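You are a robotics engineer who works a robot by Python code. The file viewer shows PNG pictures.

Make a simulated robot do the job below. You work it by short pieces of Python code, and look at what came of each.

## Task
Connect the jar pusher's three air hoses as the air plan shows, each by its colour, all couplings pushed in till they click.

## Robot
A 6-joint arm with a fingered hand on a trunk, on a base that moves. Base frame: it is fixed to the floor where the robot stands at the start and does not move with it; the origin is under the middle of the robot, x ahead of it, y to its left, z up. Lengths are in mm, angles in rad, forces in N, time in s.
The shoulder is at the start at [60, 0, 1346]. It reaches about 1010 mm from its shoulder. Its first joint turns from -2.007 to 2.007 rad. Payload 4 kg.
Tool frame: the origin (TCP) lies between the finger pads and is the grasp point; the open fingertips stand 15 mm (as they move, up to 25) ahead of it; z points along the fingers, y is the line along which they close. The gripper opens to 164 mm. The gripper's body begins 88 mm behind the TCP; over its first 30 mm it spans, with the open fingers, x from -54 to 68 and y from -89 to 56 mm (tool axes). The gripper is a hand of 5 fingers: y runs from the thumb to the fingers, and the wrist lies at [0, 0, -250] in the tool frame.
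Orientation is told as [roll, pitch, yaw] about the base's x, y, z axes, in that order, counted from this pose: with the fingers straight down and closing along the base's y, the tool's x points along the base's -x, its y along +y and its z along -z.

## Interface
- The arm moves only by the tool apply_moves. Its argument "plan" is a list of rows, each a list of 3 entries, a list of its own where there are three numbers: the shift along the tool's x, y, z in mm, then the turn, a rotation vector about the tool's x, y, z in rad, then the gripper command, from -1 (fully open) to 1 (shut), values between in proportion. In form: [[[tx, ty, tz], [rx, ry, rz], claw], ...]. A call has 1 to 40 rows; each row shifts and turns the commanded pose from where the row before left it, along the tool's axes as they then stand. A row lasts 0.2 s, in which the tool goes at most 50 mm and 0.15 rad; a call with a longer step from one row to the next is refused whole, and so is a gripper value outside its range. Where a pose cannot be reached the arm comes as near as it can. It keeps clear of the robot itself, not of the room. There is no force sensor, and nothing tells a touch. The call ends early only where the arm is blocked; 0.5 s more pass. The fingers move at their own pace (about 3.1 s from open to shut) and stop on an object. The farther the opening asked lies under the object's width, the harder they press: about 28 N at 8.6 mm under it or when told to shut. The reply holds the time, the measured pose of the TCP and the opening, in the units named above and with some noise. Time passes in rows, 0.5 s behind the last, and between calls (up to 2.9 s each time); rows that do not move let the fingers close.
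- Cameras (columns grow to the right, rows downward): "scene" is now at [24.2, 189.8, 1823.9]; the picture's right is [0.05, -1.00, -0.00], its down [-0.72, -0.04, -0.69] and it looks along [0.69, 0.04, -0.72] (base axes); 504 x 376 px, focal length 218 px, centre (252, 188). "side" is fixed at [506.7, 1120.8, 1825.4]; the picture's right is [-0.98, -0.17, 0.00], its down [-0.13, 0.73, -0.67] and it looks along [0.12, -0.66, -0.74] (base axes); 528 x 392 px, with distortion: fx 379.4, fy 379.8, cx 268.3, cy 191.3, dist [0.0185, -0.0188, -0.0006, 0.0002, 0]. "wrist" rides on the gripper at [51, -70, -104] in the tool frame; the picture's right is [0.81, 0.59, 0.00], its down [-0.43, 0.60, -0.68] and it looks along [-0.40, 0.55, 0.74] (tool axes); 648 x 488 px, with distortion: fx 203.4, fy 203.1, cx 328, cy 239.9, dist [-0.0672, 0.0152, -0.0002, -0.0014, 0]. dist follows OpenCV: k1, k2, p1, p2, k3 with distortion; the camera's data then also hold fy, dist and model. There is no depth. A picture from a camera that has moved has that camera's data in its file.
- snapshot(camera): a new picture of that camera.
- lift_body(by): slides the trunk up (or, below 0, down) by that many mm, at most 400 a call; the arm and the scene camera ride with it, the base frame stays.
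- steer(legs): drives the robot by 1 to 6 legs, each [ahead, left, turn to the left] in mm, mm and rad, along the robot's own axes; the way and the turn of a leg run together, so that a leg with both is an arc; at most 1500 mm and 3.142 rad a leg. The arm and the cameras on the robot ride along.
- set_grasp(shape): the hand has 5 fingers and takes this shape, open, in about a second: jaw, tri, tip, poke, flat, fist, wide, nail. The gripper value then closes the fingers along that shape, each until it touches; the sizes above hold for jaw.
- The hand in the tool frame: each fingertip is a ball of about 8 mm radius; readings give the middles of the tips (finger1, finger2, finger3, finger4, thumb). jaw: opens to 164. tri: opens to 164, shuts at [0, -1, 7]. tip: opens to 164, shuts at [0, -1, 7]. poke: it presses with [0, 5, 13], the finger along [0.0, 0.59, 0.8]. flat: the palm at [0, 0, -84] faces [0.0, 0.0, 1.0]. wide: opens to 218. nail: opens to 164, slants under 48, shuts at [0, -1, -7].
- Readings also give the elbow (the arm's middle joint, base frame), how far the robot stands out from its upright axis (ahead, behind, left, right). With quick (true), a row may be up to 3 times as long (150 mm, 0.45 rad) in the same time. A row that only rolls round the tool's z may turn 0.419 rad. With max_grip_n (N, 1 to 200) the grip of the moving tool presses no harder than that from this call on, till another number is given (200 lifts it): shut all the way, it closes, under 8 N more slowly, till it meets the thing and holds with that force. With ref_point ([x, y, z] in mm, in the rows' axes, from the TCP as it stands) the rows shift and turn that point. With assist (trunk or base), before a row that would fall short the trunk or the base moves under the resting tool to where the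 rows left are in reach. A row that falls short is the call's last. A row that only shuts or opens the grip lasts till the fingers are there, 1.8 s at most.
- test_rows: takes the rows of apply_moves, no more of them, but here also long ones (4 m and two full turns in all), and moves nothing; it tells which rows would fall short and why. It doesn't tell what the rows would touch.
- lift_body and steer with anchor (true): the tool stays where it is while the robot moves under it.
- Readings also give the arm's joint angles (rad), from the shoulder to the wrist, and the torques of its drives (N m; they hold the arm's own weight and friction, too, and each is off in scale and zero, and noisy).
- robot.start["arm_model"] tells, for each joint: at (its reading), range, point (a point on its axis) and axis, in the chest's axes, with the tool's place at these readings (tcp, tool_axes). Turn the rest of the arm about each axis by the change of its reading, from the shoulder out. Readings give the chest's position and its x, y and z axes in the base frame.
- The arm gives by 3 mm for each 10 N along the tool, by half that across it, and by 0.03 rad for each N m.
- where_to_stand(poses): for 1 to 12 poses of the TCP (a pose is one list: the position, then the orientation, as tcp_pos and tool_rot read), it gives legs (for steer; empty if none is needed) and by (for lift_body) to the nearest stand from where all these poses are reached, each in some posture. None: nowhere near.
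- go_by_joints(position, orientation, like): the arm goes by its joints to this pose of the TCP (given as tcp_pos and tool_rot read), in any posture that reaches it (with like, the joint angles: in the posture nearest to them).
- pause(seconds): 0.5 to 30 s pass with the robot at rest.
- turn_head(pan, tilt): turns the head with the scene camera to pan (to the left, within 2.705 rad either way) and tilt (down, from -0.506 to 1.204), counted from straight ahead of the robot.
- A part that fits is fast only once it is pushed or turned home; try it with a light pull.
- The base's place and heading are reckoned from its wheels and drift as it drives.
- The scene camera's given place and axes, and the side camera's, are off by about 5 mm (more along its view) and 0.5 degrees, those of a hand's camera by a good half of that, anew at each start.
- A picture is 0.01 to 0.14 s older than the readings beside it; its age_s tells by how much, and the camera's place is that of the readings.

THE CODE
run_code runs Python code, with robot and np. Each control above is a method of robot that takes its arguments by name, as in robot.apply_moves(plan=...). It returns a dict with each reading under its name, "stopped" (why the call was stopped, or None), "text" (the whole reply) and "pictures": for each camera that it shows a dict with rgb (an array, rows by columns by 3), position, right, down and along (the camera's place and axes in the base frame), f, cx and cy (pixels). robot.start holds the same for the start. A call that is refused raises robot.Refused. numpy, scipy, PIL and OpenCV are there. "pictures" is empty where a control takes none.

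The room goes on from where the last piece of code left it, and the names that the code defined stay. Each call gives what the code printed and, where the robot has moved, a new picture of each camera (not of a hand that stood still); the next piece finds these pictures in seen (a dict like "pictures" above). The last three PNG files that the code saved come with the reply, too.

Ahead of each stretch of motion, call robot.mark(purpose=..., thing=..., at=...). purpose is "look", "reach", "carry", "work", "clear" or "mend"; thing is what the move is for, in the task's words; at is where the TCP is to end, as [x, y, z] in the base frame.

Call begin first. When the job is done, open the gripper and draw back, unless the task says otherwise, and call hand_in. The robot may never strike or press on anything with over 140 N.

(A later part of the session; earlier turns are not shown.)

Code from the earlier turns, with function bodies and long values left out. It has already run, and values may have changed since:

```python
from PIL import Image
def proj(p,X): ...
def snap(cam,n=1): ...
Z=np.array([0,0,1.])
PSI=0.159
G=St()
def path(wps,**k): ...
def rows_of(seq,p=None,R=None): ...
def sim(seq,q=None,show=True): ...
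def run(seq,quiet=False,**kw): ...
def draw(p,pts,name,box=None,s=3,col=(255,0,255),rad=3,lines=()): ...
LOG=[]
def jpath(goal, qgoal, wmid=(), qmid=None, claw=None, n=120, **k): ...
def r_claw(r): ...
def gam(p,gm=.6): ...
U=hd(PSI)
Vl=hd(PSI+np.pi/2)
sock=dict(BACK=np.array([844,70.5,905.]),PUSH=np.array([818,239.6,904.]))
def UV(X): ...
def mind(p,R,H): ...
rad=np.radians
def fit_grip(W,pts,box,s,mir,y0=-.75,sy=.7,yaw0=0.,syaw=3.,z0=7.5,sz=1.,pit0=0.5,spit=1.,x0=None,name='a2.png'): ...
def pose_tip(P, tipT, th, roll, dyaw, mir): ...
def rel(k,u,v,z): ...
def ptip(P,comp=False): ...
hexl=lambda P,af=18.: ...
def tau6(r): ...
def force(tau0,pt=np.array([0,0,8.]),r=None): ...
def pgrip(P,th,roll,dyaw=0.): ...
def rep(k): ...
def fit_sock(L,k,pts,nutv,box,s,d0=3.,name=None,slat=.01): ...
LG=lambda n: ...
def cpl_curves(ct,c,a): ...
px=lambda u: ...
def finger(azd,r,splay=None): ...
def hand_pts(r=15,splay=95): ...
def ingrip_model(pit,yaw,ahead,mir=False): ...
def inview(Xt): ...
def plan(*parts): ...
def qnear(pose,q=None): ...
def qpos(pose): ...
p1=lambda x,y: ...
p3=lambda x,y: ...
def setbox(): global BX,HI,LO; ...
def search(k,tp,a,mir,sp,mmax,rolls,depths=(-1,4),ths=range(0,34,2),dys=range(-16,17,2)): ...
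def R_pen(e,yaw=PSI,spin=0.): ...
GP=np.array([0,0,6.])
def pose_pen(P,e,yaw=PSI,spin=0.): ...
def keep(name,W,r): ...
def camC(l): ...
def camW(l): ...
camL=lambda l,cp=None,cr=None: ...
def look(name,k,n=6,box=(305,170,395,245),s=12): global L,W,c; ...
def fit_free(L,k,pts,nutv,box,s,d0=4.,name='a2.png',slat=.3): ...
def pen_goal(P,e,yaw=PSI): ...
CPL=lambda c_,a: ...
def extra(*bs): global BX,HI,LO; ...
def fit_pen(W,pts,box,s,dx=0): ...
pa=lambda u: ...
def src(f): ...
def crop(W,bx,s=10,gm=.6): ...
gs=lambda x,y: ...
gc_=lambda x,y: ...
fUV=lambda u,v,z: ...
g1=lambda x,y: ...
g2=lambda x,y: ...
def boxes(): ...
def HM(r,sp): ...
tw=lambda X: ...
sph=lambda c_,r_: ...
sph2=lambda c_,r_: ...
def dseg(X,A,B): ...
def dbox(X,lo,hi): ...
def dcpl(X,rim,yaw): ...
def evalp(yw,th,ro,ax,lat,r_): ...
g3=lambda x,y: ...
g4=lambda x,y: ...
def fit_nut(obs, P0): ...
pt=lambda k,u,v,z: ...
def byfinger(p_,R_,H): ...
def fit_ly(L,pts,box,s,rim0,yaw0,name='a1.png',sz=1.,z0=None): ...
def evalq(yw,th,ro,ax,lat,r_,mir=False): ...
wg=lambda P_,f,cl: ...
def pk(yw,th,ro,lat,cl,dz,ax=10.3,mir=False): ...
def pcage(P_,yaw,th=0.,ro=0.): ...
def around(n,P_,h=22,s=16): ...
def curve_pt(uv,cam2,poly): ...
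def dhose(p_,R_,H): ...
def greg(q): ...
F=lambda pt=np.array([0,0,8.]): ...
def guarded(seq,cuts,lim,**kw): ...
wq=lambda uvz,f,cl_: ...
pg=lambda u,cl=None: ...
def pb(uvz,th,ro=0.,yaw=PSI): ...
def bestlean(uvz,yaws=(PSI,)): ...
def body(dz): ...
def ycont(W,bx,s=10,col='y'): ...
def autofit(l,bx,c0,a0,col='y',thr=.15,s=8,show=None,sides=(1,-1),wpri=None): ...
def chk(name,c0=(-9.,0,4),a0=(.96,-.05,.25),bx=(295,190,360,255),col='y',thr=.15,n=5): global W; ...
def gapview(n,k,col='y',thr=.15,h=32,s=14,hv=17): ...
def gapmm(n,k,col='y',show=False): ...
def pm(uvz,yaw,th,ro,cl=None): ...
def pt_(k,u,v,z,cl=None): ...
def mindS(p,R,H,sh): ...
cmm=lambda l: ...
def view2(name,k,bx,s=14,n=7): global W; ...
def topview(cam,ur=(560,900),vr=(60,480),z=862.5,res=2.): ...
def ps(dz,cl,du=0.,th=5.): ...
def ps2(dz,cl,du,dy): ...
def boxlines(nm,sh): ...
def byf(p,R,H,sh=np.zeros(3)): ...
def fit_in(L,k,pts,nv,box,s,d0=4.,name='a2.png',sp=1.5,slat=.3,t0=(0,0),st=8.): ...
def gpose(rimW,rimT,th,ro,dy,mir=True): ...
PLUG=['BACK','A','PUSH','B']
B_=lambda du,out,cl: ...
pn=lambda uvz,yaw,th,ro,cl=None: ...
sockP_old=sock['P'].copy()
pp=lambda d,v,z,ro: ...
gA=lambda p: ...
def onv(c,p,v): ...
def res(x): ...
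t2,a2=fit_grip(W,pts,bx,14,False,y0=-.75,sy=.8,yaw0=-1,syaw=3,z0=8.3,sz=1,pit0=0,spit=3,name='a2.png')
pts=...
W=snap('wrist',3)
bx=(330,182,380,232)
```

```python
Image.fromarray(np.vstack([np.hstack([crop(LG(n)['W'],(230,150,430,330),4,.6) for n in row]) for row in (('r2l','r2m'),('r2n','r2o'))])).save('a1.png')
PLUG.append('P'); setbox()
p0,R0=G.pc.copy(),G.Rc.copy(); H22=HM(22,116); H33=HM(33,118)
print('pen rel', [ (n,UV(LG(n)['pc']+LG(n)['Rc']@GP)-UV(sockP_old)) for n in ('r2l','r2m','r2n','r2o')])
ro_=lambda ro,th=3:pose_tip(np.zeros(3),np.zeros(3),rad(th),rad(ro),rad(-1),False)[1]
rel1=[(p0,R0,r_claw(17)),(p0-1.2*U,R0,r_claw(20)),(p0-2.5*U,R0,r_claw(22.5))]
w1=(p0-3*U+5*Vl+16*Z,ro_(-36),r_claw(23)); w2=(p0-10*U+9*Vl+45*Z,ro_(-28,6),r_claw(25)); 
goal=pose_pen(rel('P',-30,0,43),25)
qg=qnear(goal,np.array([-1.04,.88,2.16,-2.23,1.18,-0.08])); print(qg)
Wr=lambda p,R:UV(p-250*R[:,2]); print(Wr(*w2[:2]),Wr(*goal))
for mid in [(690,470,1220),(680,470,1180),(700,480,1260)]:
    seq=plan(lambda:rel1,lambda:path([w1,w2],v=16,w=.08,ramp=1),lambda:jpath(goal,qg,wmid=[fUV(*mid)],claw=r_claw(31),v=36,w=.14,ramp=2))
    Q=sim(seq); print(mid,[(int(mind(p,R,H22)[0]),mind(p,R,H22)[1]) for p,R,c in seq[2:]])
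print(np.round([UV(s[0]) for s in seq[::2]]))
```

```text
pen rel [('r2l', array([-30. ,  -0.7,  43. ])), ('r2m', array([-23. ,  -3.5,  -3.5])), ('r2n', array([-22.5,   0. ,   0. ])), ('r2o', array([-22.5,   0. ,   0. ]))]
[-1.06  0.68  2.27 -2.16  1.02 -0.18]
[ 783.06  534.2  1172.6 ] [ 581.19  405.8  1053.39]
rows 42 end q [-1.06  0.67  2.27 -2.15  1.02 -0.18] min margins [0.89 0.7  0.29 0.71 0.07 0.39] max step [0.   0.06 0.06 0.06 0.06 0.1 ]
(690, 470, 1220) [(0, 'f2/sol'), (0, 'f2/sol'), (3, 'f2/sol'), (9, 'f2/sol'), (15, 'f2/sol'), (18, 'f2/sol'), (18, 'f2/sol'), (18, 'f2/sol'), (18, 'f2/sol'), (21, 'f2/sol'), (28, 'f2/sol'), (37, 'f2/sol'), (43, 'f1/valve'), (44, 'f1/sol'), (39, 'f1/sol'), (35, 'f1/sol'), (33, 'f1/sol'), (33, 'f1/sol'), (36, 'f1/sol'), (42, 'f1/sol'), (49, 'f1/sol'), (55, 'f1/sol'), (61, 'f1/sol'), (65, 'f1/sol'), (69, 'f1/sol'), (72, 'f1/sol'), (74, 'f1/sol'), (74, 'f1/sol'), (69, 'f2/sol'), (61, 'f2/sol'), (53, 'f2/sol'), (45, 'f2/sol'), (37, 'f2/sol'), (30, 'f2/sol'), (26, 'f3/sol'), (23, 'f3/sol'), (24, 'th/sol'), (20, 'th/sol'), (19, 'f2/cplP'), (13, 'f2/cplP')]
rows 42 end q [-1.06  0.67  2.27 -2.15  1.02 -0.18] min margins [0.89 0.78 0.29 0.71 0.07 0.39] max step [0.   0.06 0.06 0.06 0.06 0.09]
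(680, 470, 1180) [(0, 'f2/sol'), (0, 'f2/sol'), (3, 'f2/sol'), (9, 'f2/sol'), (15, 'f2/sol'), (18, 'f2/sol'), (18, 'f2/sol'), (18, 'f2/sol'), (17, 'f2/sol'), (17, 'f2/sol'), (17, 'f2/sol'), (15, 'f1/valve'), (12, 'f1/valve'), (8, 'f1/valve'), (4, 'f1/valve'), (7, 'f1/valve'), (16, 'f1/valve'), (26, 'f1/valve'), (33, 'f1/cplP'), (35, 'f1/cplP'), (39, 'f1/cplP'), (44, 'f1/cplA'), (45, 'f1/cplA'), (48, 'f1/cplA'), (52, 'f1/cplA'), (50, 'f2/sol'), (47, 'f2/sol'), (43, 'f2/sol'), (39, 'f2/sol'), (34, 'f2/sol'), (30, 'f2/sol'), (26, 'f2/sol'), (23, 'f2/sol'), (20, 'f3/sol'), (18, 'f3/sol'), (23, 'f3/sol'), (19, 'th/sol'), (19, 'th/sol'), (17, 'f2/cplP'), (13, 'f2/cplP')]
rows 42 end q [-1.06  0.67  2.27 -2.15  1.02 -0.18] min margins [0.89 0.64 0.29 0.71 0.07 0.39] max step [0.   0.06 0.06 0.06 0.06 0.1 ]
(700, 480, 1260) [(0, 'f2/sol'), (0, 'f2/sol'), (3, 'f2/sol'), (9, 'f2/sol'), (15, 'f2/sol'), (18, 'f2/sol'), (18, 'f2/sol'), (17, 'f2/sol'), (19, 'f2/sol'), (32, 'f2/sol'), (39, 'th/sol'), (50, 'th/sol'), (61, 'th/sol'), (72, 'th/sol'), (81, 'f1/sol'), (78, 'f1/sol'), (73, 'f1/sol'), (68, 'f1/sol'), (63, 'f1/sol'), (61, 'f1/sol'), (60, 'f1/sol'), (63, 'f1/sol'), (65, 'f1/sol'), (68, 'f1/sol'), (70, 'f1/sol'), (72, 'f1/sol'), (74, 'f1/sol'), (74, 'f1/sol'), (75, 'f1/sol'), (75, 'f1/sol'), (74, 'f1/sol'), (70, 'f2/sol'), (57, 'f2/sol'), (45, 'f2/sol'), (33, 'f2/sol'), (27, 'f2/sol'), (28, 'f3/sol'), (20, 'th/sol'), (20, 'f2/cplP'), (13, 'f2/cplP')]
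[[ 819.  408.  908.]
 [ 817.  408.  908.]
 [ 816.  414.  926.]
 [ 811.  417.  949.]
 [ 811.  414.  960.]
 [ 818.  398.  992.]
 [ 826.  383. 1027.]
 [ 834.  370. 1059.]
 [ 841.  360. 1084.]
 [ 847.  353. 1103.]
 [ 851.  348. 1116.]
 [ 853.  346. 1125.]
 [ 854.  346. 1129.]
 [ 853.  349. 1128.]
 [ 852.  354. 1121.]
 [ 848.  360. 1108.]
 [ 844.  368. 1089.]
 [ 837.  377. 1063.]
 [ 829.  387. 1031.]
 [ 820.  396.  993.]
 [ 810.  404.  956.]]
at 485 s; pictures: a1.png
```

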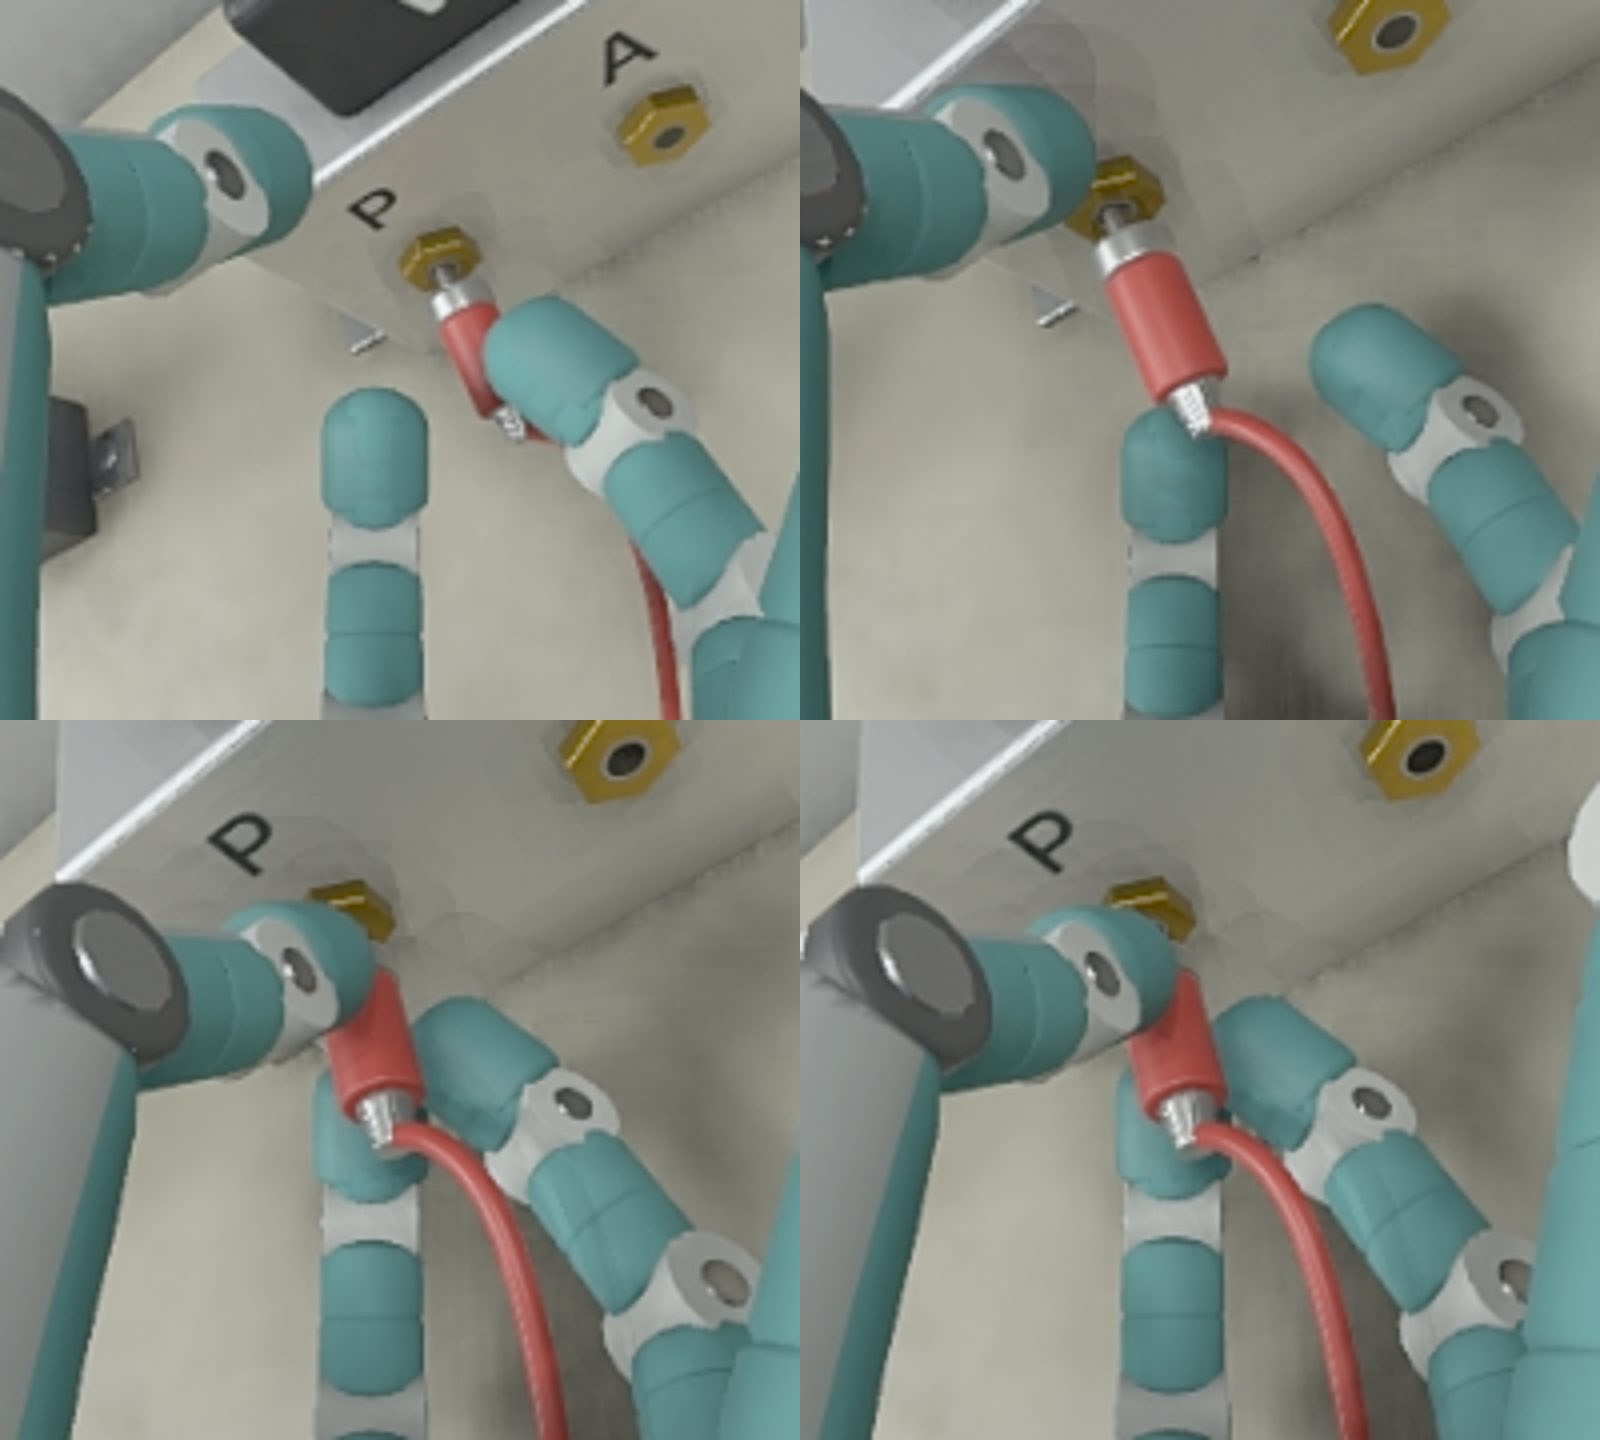

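```python
robot.mark(purpose='reach',thing='blue hose coupling (end-on regrip)',at=[float(x) for x in pose_pen(rel('P',-22.5,0,0),19)[0]])
rel1=[(p0,R0,r_claw(17)),(p0-1.5*U,R0,r_claw(20)),(p0-3*U,R0,r_claw(22))]
w1=(p0-4*U+5*Vl+16*Z,ro_(-36),r_claw(23))
seq=plan(lambda:rel1,lambda:path([w1,w2],v=16,w=.08,ramp=1))
print([(int(mind(p,R,H22)[0]),mind(p,R,H22)[1]) for p,R,c in seq[2:]])
run(seq); print(F())
W=snap('wrist',1); W=snap('wrist',5); keep('b1m',W,G.r); l=LOG[-1]
Image.fromarray(crop(W,(230,100,430,300),6,.6)).save('a1.png')
Sd=snap('side',4); Image.fromarray(crop(Sd,(170,130,320,310),7,.7)).save('a2.png')
```

```text
[(0, 'f2/sol'), (0, 'f2/sol'), (4, 'f2/sol'), (10, 'f2/sol'), (15, 'f2/sol'), (18, 'f2/sol')]
t 487.3 p [733.  542.6 955.6] err [0.1 2.3 2.5] rot err mrad [-4.3 -1.2 -7.7] open 32.7
 tips [[107.5, -35.1, -5.8], [14.0, 19.8, 7.1], [-15.2, 18.5, 5.7], [-112.1, -36.9, -11.2], [-0.3, -25.0, 7.1]]
 q [-0.935, 0.775, 0.0, 1.524, -0.459, 1.166, 2.595] tau [0.85, -24.97, 0.87, -6.75, -0.36, 0.42, -0.22]
[-0.28 -0.3   0.11]
at 487 s; pictures: scene, wrist, side, a1.png, a2.png
```

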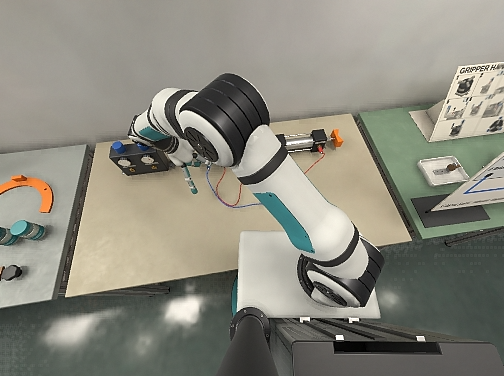

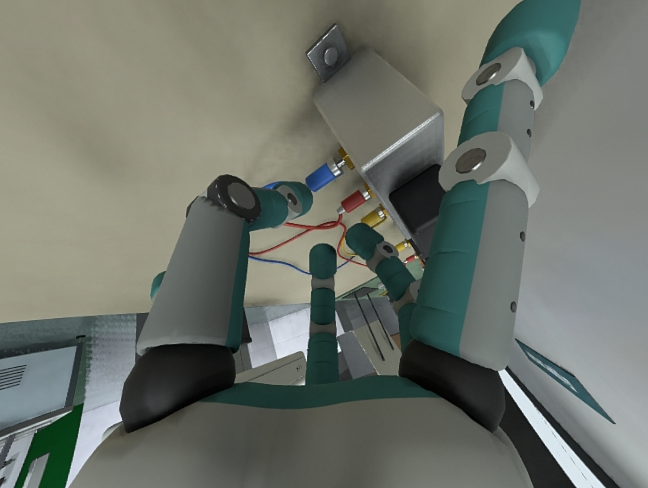

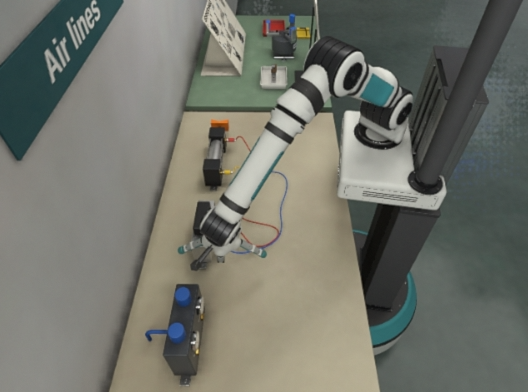

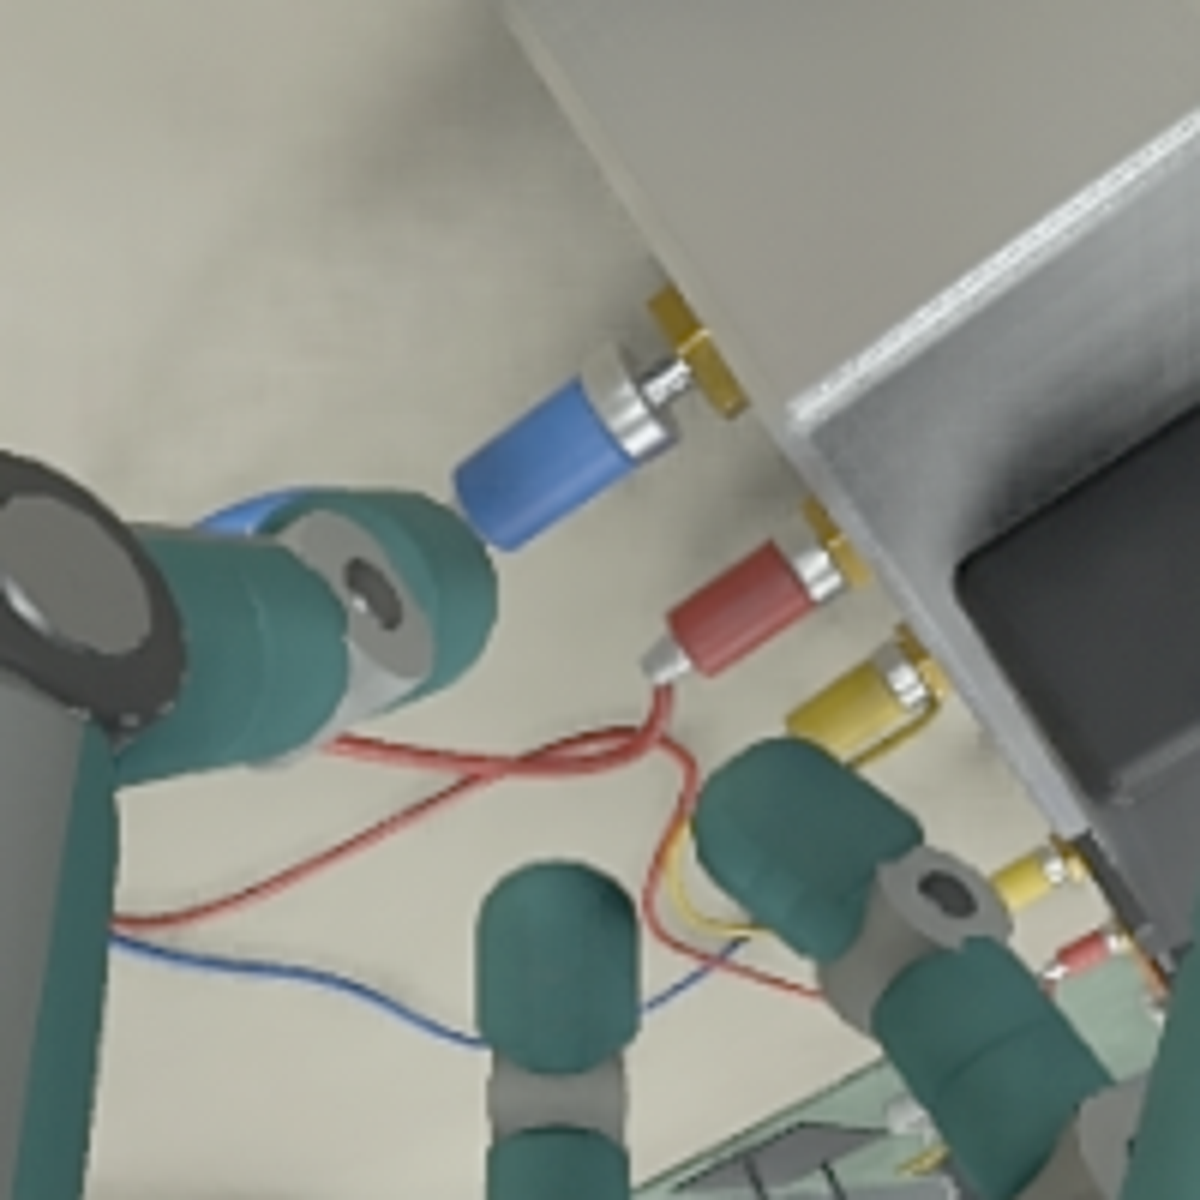

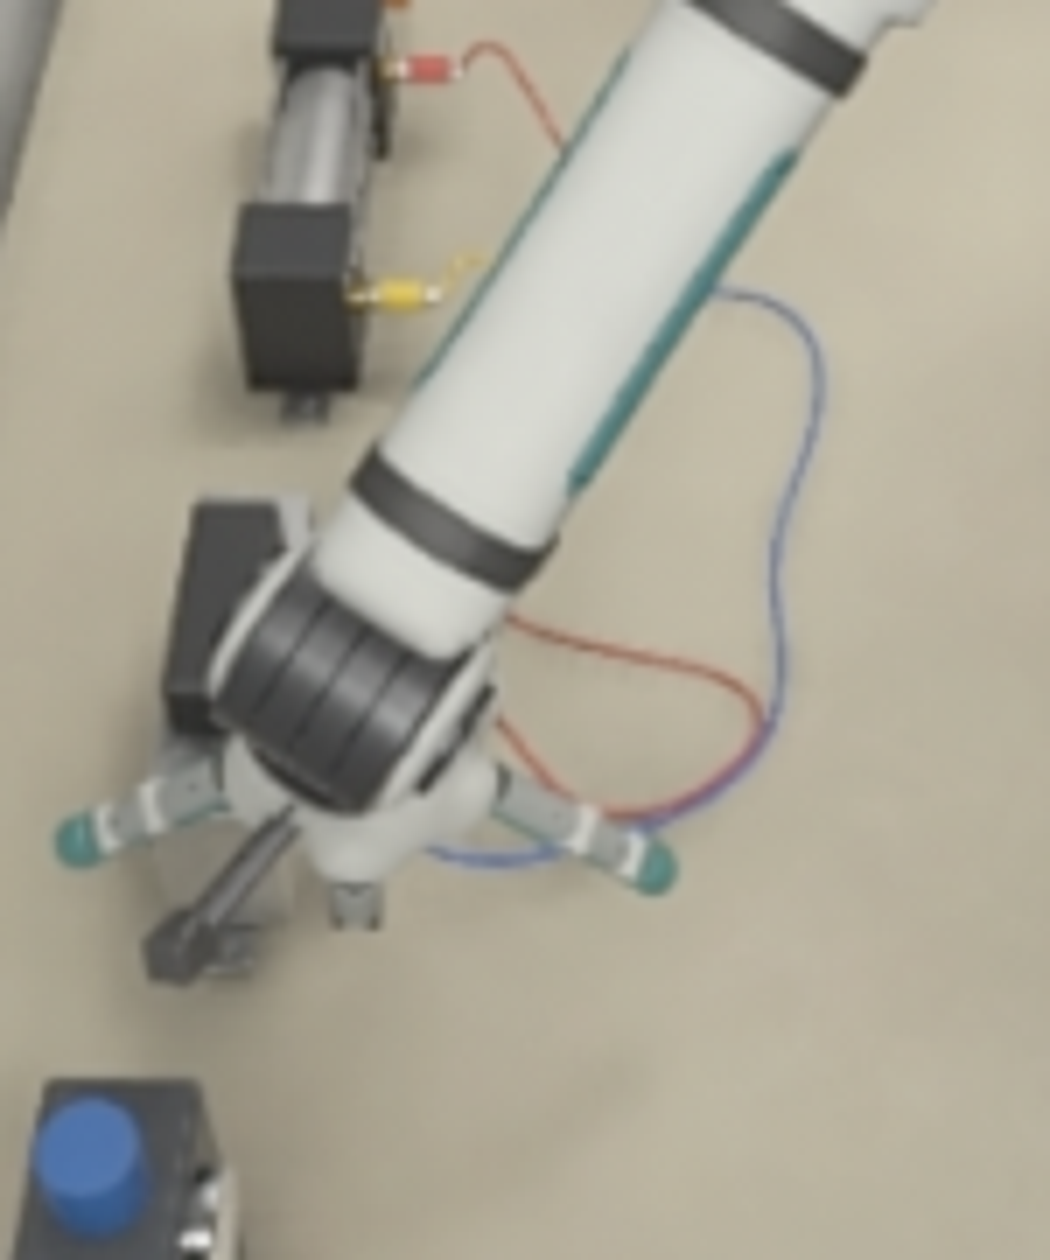

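```python
goal=pose_pen(rel('P',-29,1,43),25); qg=qnear(goal,np.array([-1.04,.88,2.16,-2.23,1.18,-0.08]))
best=None
for mid in [(690,470,1195),(685,470,1200),(690,470,1210)]:
    seq=jpath(goal,qg,wmid=[fUV(*mid)],claw=r_claw(31),v=40,w=.145,ramp=2)
    Q=sim(seq); cl=[int(mind(p,R,H22)[0]) for p,R,c in seq]; print(mid,cl)
    if best is None and min(cl[:-4])>=15: best=seq
print(byf(*pose_pen(rel('P',-23,0,-3.5),25),H33), mind(*pose_pen(rel('P',-22.5,0,0),19),HM(15,100)))
print(robot.test_rows(plan=rows_of(best))['text'][:300])
run(best); print(F())
W=snap('wrist',1); W=snap('wrist',5); keep('b1n',W,G.r); l=LOG[-1]
Image.fromarray(crop(W,(280,170,430,320),8,.6)).save('a1.png')
Image.fromarray(gam(W,.7)['rgb']).resize((1296,976),Image.BICUBIC).save('a3.png')
Sd=snap('side',4); Image.fromarray(crop(Sd,(170,130,320,310),7,.7)).save('a2.png')
```

```text
rows 32 end q [-1.06  0.67  2.27 -2.15  1.02 -0.18] min margins [0.89 0.75 0.3  0.71 0.25 0.41] max step [0.01 0.03 0.05 0.06 0.02 0.1 ]
(690, 470, 1195) [18, 18, 17, 17, 20, 24, 22, 19, 17, 20, 26, 34, 41, 49, 53, 53, 56, 60, 60, 56, 51, 45, 39, 32, 27, 23, 19, 20, 20, 18, 18, 13]
rows 32 end q [-1.06  0.67  2.27 -2.15  1.02 -0.18] min margins [0.89 0.74 0.3  0.71 0.25 0.41] max step [0.   0.04 0.05 0.06 0.02 0.1 ]
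(685, 470, 1200) [18, 18, 18, 19, 23, 28, 27, 24, 22, 25, 31, 37, 44, 52, 58, 59, 61, 65, 66, 62, 57, 51, 44, 37, 31, 26, 22, 21, 22, 19, 18, 13]
rows 33 end q [-1.06  0.67  2.27 -2.15  1.02 -0.18] min margins [0.89 0.72 0.29 0.71 0.25 0.41] max step [0.   0.04 0.05 0.06 0.02 0.1 ]
(690, 470, 1210) [18, 18, 18, 20, 25, 32, 35, 34, 32, 30, 29, 32, 37, 45, 52, 59, 64, 68, 71, 73, 68, 62, 55, 48, 40, 33, 27, 23, 21, 22, 19, 18, 13]
{'f1': np.float64(19.21489212163999), 'f2': np.float64(3.115535508933249), 'f3': np.float64(3.115535508933249), 'f4': np.float64(59.63246251873126), 'th': np.float64(5.634134770695368)} (np.float64(-2.3436933610360864), 'f3/cplP')
every row is in reach
fingertips at the last pose, as now bent (base frame): [[762.0, 427.0, 985.0], [736.0, 517.0, 929.0], [731.0, 546.0, 931.0], [724.0, 643.0, 988.0], [752.0, 534.0, 970.0]]
t 494.1 p [735.4 531.2 950.9] err [1.2 1.5 3.2] rot err mrad [-7.7 -2.8 -0.8] open 43.7
 tips [[113.2, -37.0, -11.1], [17.6, 23.7, 7.2], [-18.0, 24.8, 7.1], [-112.4, -37.1, -10.9], [0.0, -29.6, 6.9]]
 q [-1.066, 0.668, 0.0, 2.258, -2.136, 1.014, -0.204] tau [-0.21, -19.36, 0.86, -2.57, -0.14, 1.13, -0.22]
[-2.31 -0.16  0.96]
at 494 s; pictures: scene, wrist, side, a1.png, a3.png, a2.png
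```

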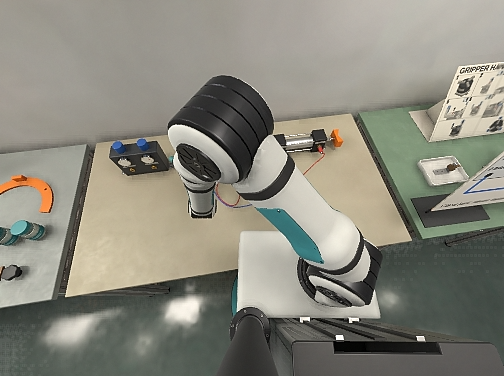

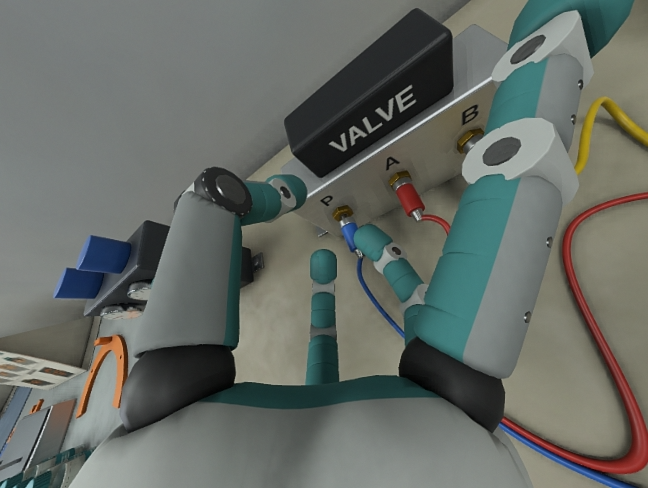

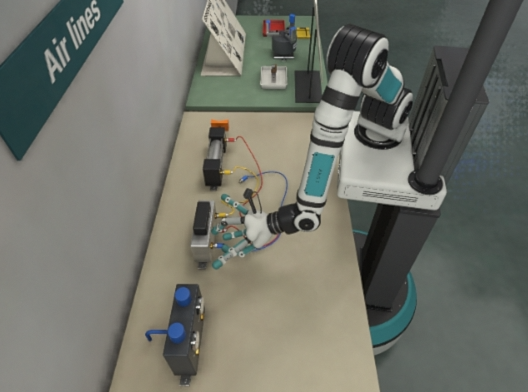

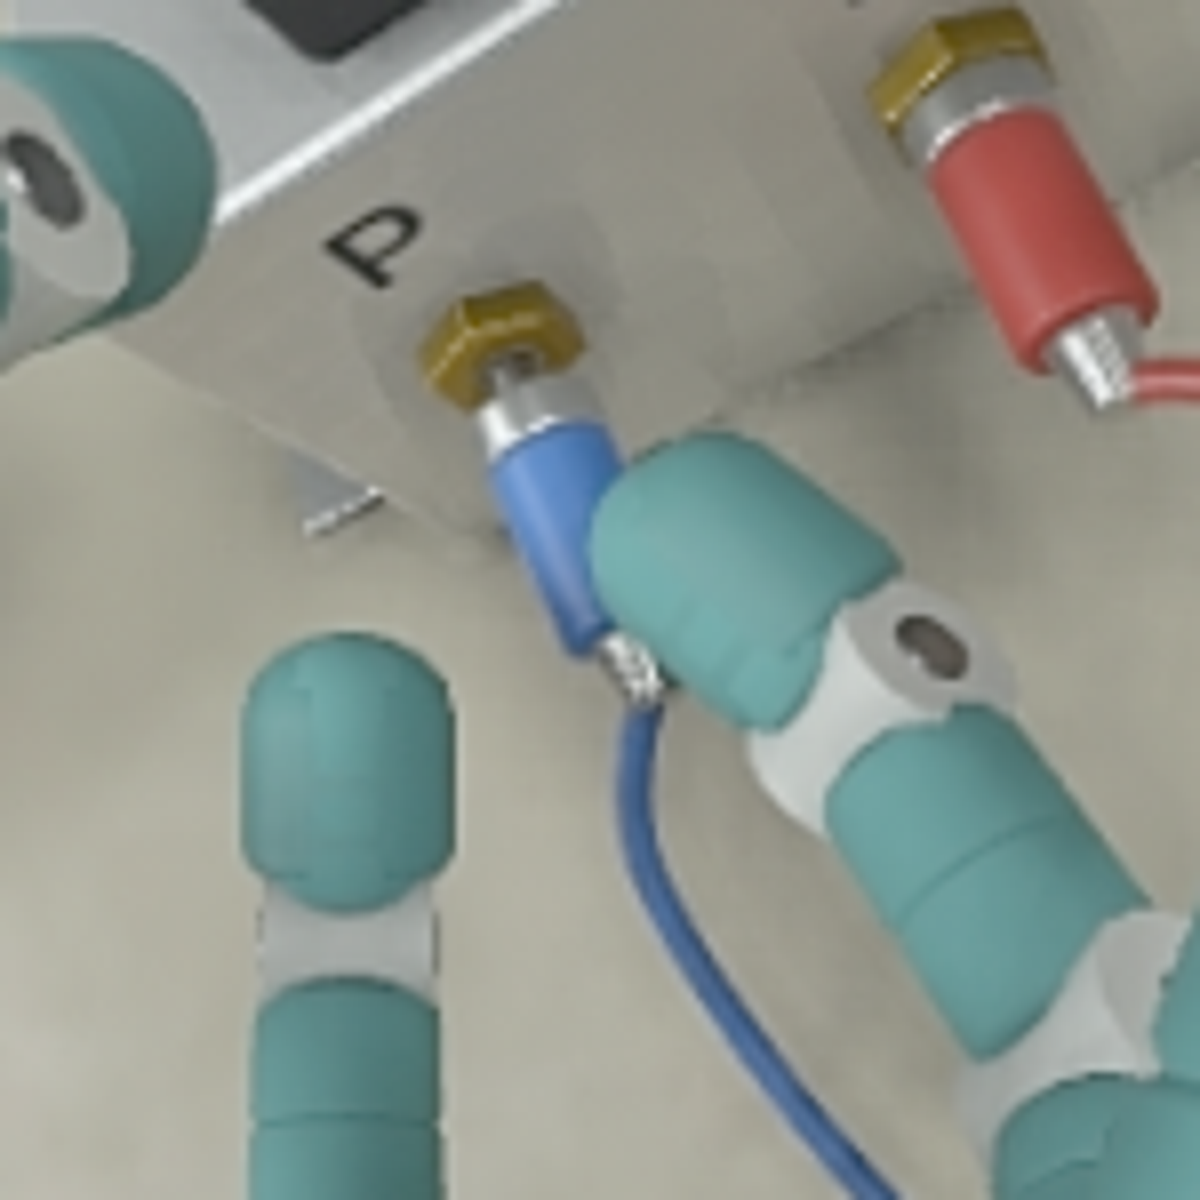

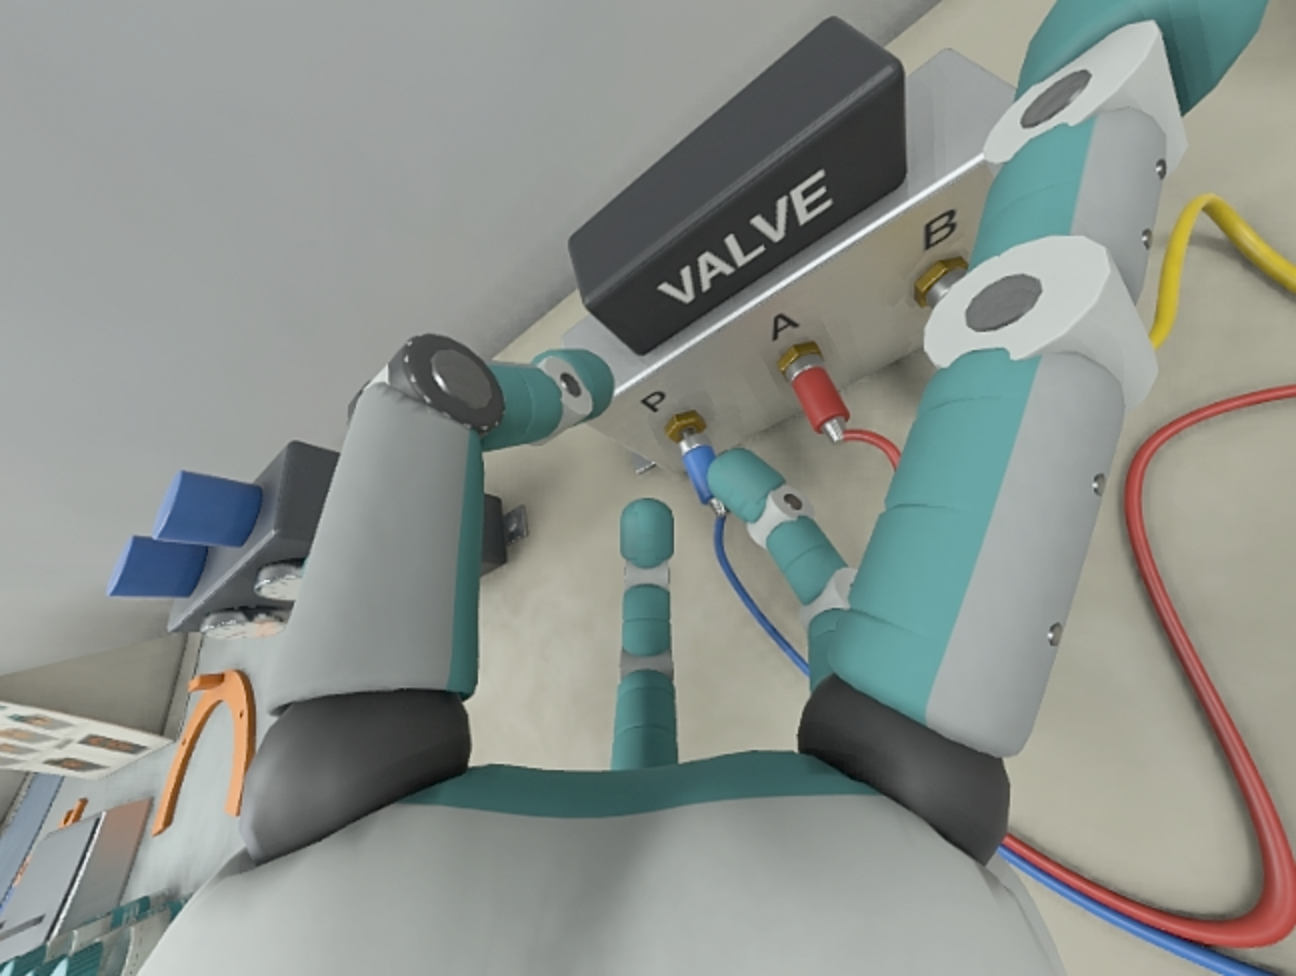

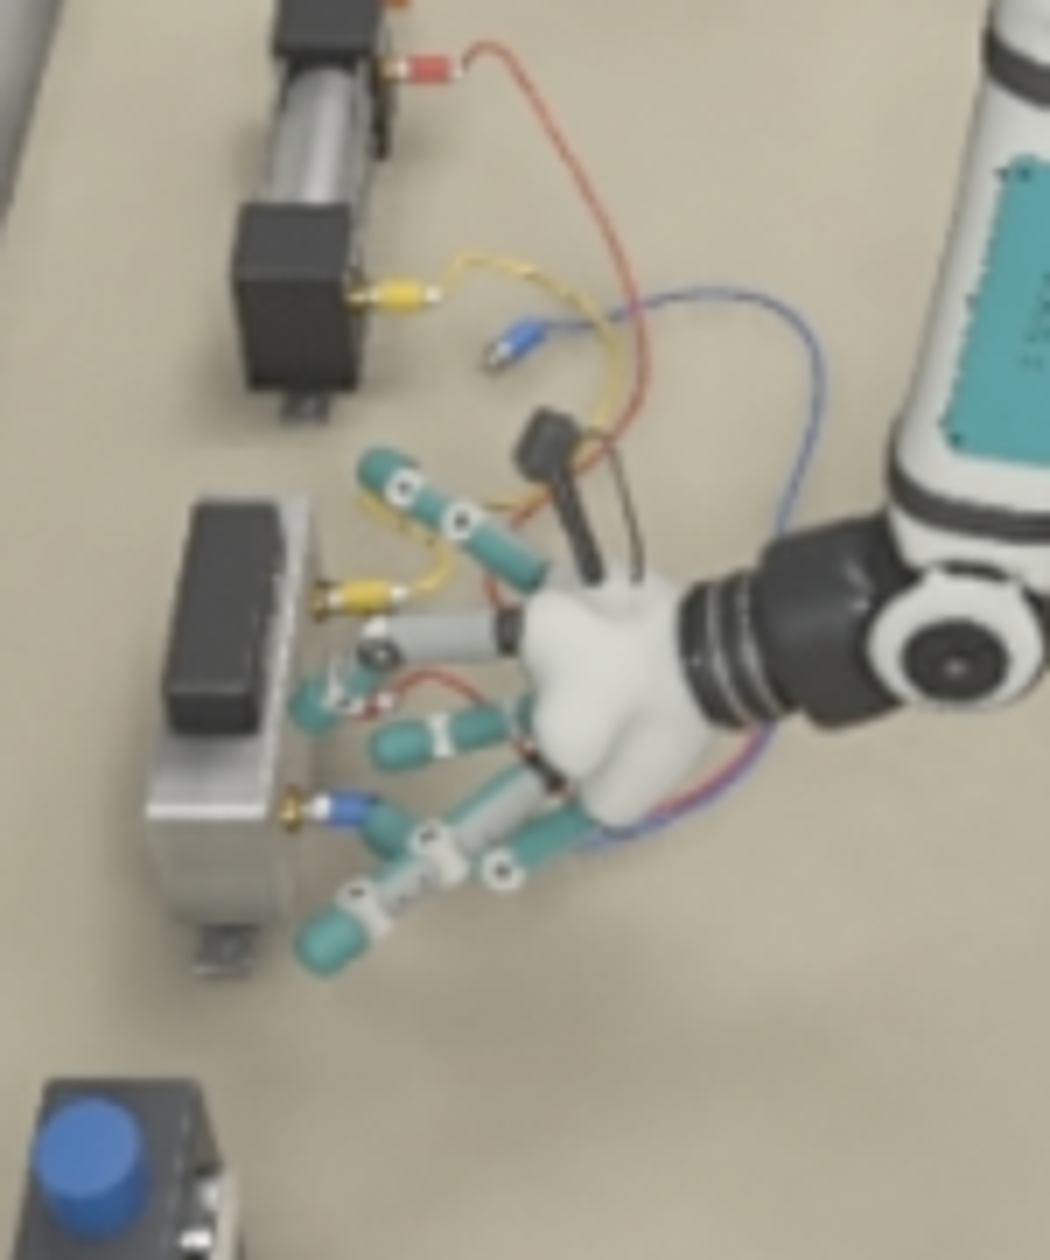

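```python
bx=(325,198,375,268); s=14
Image.fromarray(crop(W,bx,s,.6)).save('a1.png')
cam=camL(l)
for dep in (0,5):
    print(dep,[np.round((proj(cam,hexl(sock['P']+dep*U,16)[i])+.5-np.array(bx[:2]))*s).tolist() for i in range(6)])
draw(gam(cam,.6),[],'a2.png',bx,s,lines=[hexl(sock['P'],16),hexl(sock['P']+5*U,16)]+list(cpl_curves(cam,sock['P']+(4-36.7)*U,U).values()),col=(0,255,255))
cr=camL(LG('r2l')); draw(gam(cr,.6),[],'a3.png',(320,200,370,270),s,lines=[hexl(sockP_old,16),hexl(sockP_old+5*U,16)]+list(cpl_curves(cr,sockP_old+(4-36.7)*U,U).values()),col=(0,255,255))
```

```text
0 [[177.0, 205.0], [108.0, 293.0], [179.0, 341.0], [313.0, 307.0], [387.0, 223.0], [322.0, 169.0]]
5 [[154.0, 140.0], [87.0, 229.0], [158.0, 279.0], [291.0, 246.0], [363.0, 161.0], [298.0, 105.0]]
at 494 s; pictures: a1.png, a2.png, a3.png
```

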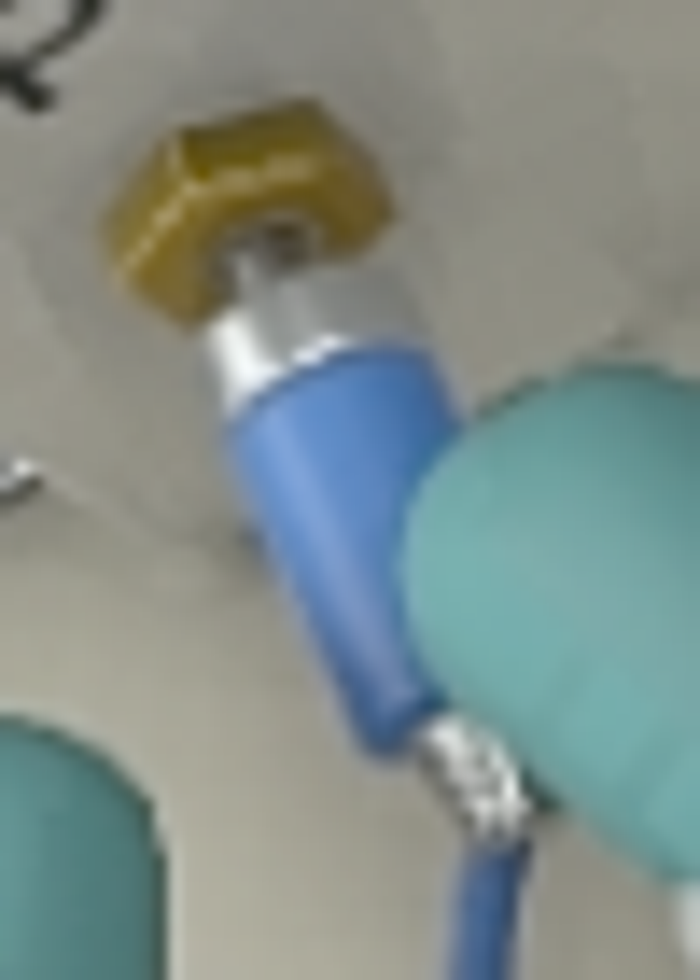

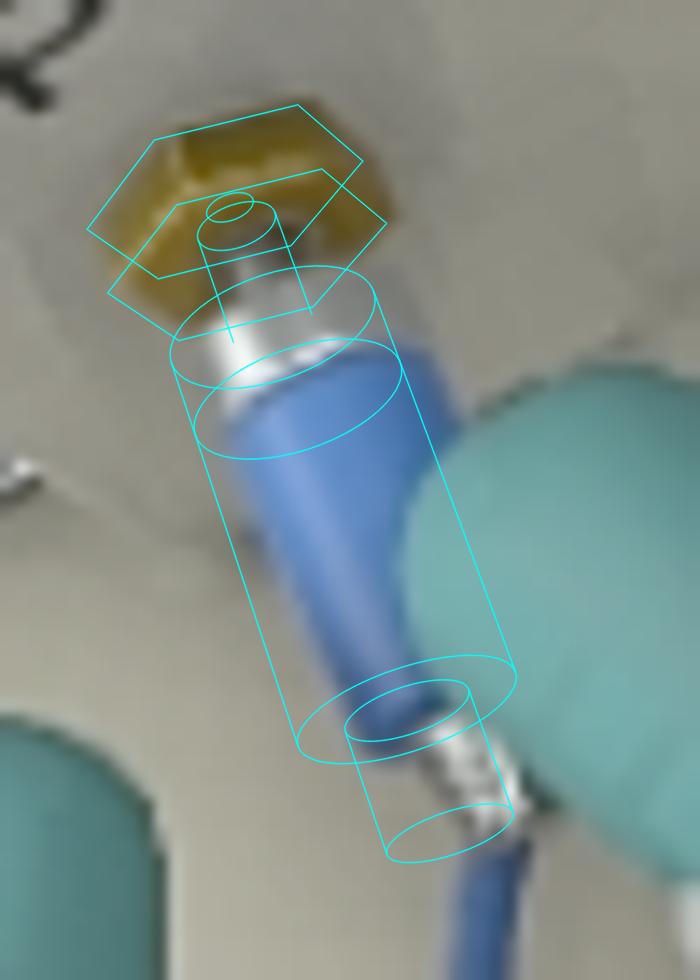

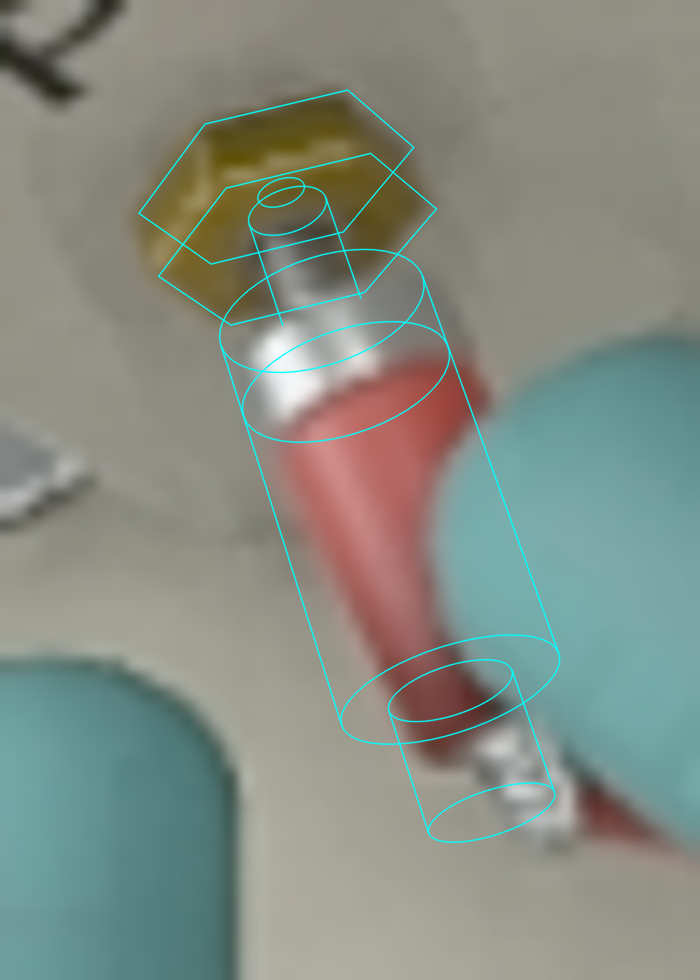

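```python
pts={'s':[(210,345),(232,440),(285,570),(345,715),(420,320),(455,415)],'front':[(250,400),(310,367),(370,348),(415,352)],'rim':[(365,750),(395,755)],'b':[(425,775),(460,835)]}
nv={(0,0):(193,187),(1,0):(122,277),(2,0):(190,328),(4,0):(395,212),(5,0):(332,158),(0,5):(172,130),(5,5):(312,100),(1,5):(100,225)}
cB_,aB_,PB_=fit_in(l,'P',pts,nv,bx,s,d0=4,name='a1.png')
print('centre',UV(cB_+10.9*aB_)-UV(PB_))
sv=sock['P']; sock['P']=sockP_old
pts={'s':[(250,355),(282,460),(345,610),(405,735),(462,335),(490,400)],'front':[(300,412),(360,378),(420,358),(460,362)],'rim':[(420,757),(450,762)],'b':[(485,785),(520,835)]}
nv={(0,0):(222,178),(1,0):(152,262),(2,0):(222,320),(4,0):(428,200),(5,0):(365,145),(0,5):(203,122),(5,5):(343,90),(1,5):(133,213)}
cR_,aR_,PR_=fit_in(LG('r2l'),'P',pts,nv,(320,200,370,270),s,d0=4,name='a2.png'); print('centre',UV(cR_+10.9*aR_)-UV(PR_))
sock['P']=sv
for n in('r2m','r2n','r2o'):
    L_=LG(n); print(n,'GP - centre',UV(L_['pc']+L_['Rc']@GP-(cR_+10.9*aR_)))
print(gapmm('b1n','A','r'))
```

```text
b1n depth 4.1 dir [ 0.09 11.27] shift [ 0.74 -0.83 -0.87] rim tool [ 2.15 46.51 25.15] a tool [-0.   -0.59  0.81] cost 10.9
centre [-21.33  -0.3   -4.28]
r2l depth 2.6 dir [-7.7  12.88] shift [ 1.42  0.44 -1.33] rim tool [-4.34 48.41 25.86] a tool [ 0.13 -0.59  0.8 ] cost 102.6
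centre [-22.42   1.79  -5.6 ]
r2m GP - centre [-2.   -5.73  3.43]
r2n GP - centre [-1.5  -2.23  6.93]
r2o GP - centre [-1.5  -2.23  6.93]
(np.float64(5.5), array([5.4, 5.5, 5.8, 5.7, 5.5]))
at 494 s; pictures: a1.png, a2.png
```

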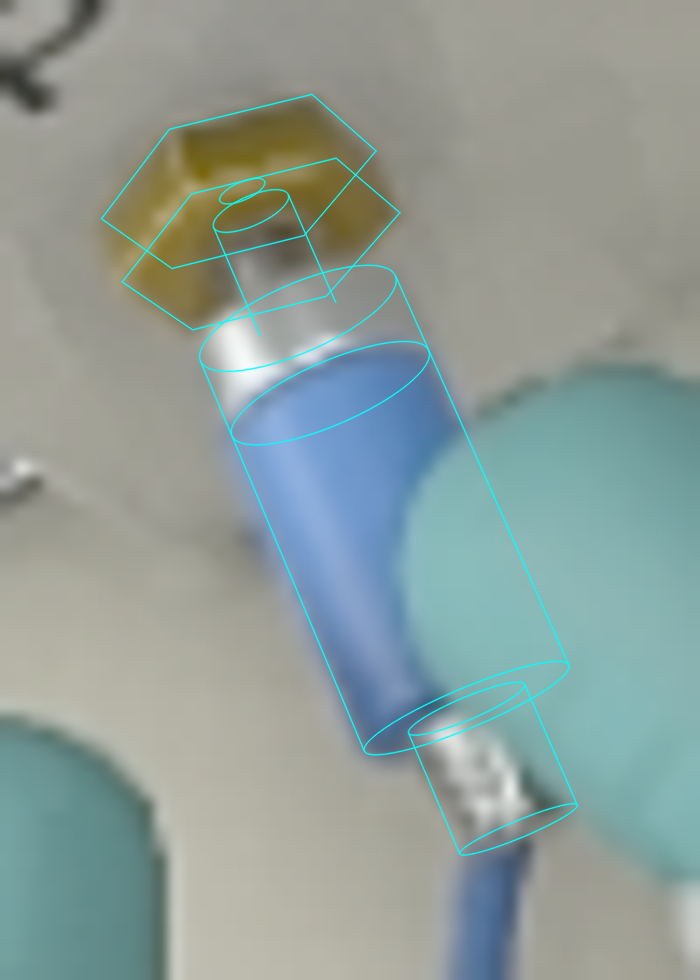

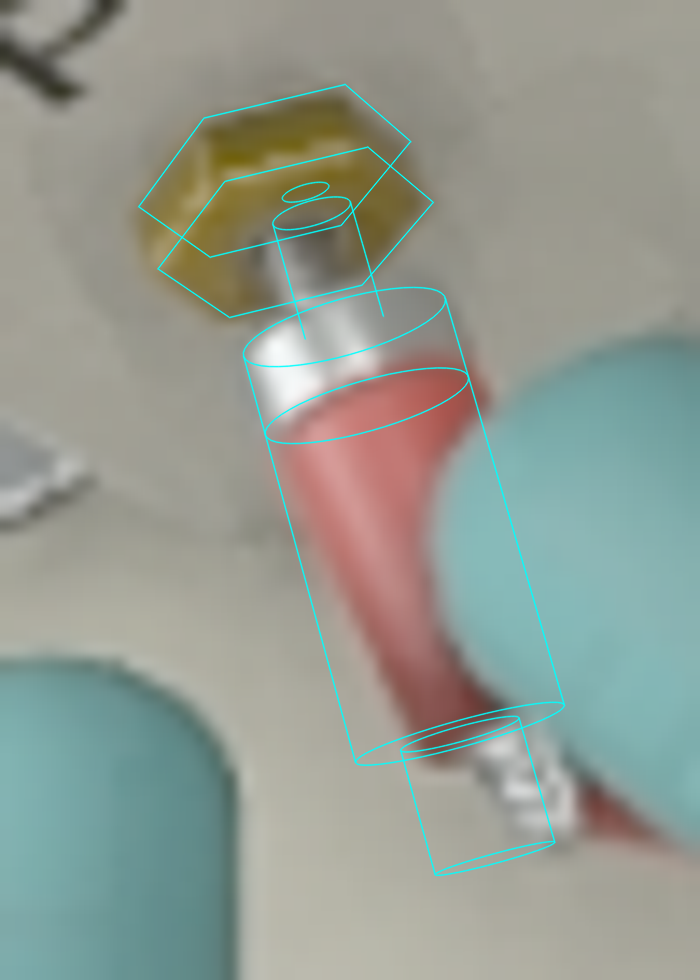

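```python
sock['P']=PB_.copy(); setbox(); print(UV(sock['P']))
pe=lambda k,u,v,z,e,cl,spin=0.,yaw=PSI:(*pose_pen(rel(k,u,v,z),e,yaw,rad(spin)),cl)
seq=path([pe('P',-25.5,0,20,25,r_claw(33)),pe('P',-24.2,-.3,-2.2,25,r_claw(33))],v=11,w=.08,ramp=2)
print([(int(mind(p,R,H33)[0]),mind(p,R,H33)[1]) for p,R,c in seq])
run(seq); print(F())
W=snap('wrist',1); W=snap('wrist',5); keep('b1o',W,G.r); l=LOG[-1]
Image.fromarray(np.hstack([crop(LG(n)['W'],(260,160,400,330),5,.6) for n in ('r2m','b1o')])).save('a1.png')
bx=(295,182,355,268); Image.fromarray(crop(W,bx,12,.6)).save('a2.png')
```

```text
[843.94 404.97 901.33]
[(8, 'f2/cplP'), (5, 'f2/cplP'), (4, 'f2/cplP'), (4, 'f3/cplP'), (6, 'th/valve'), (6, 'th/valve'), (3, 'f2/table')]
t 495.8 p [741.3 530.1 904.2] err [1.3 1.6 2.5] rot err mrad [-6.7 -2.6 -2.8] open 48.7
 tips [[113.2, -37.0, -11.1], [18.6, 26.5, 7.1], [-18.8, 26.4, 7.3], [-112.4, -37.1, -10.9], [-1.0, -32.8, 6.9]]
 q [-1.052, 0.808, 0.0, 2.199, -2.189, 1.054, -0.126] tau [0.98, -21.15, 0.84, -2.34, -0.22, 1.07, -0.19]
[ 1.09  0.34 -0.74]
at 496 s; pictures: scene, wrist, side, a1.png, a2.png
```

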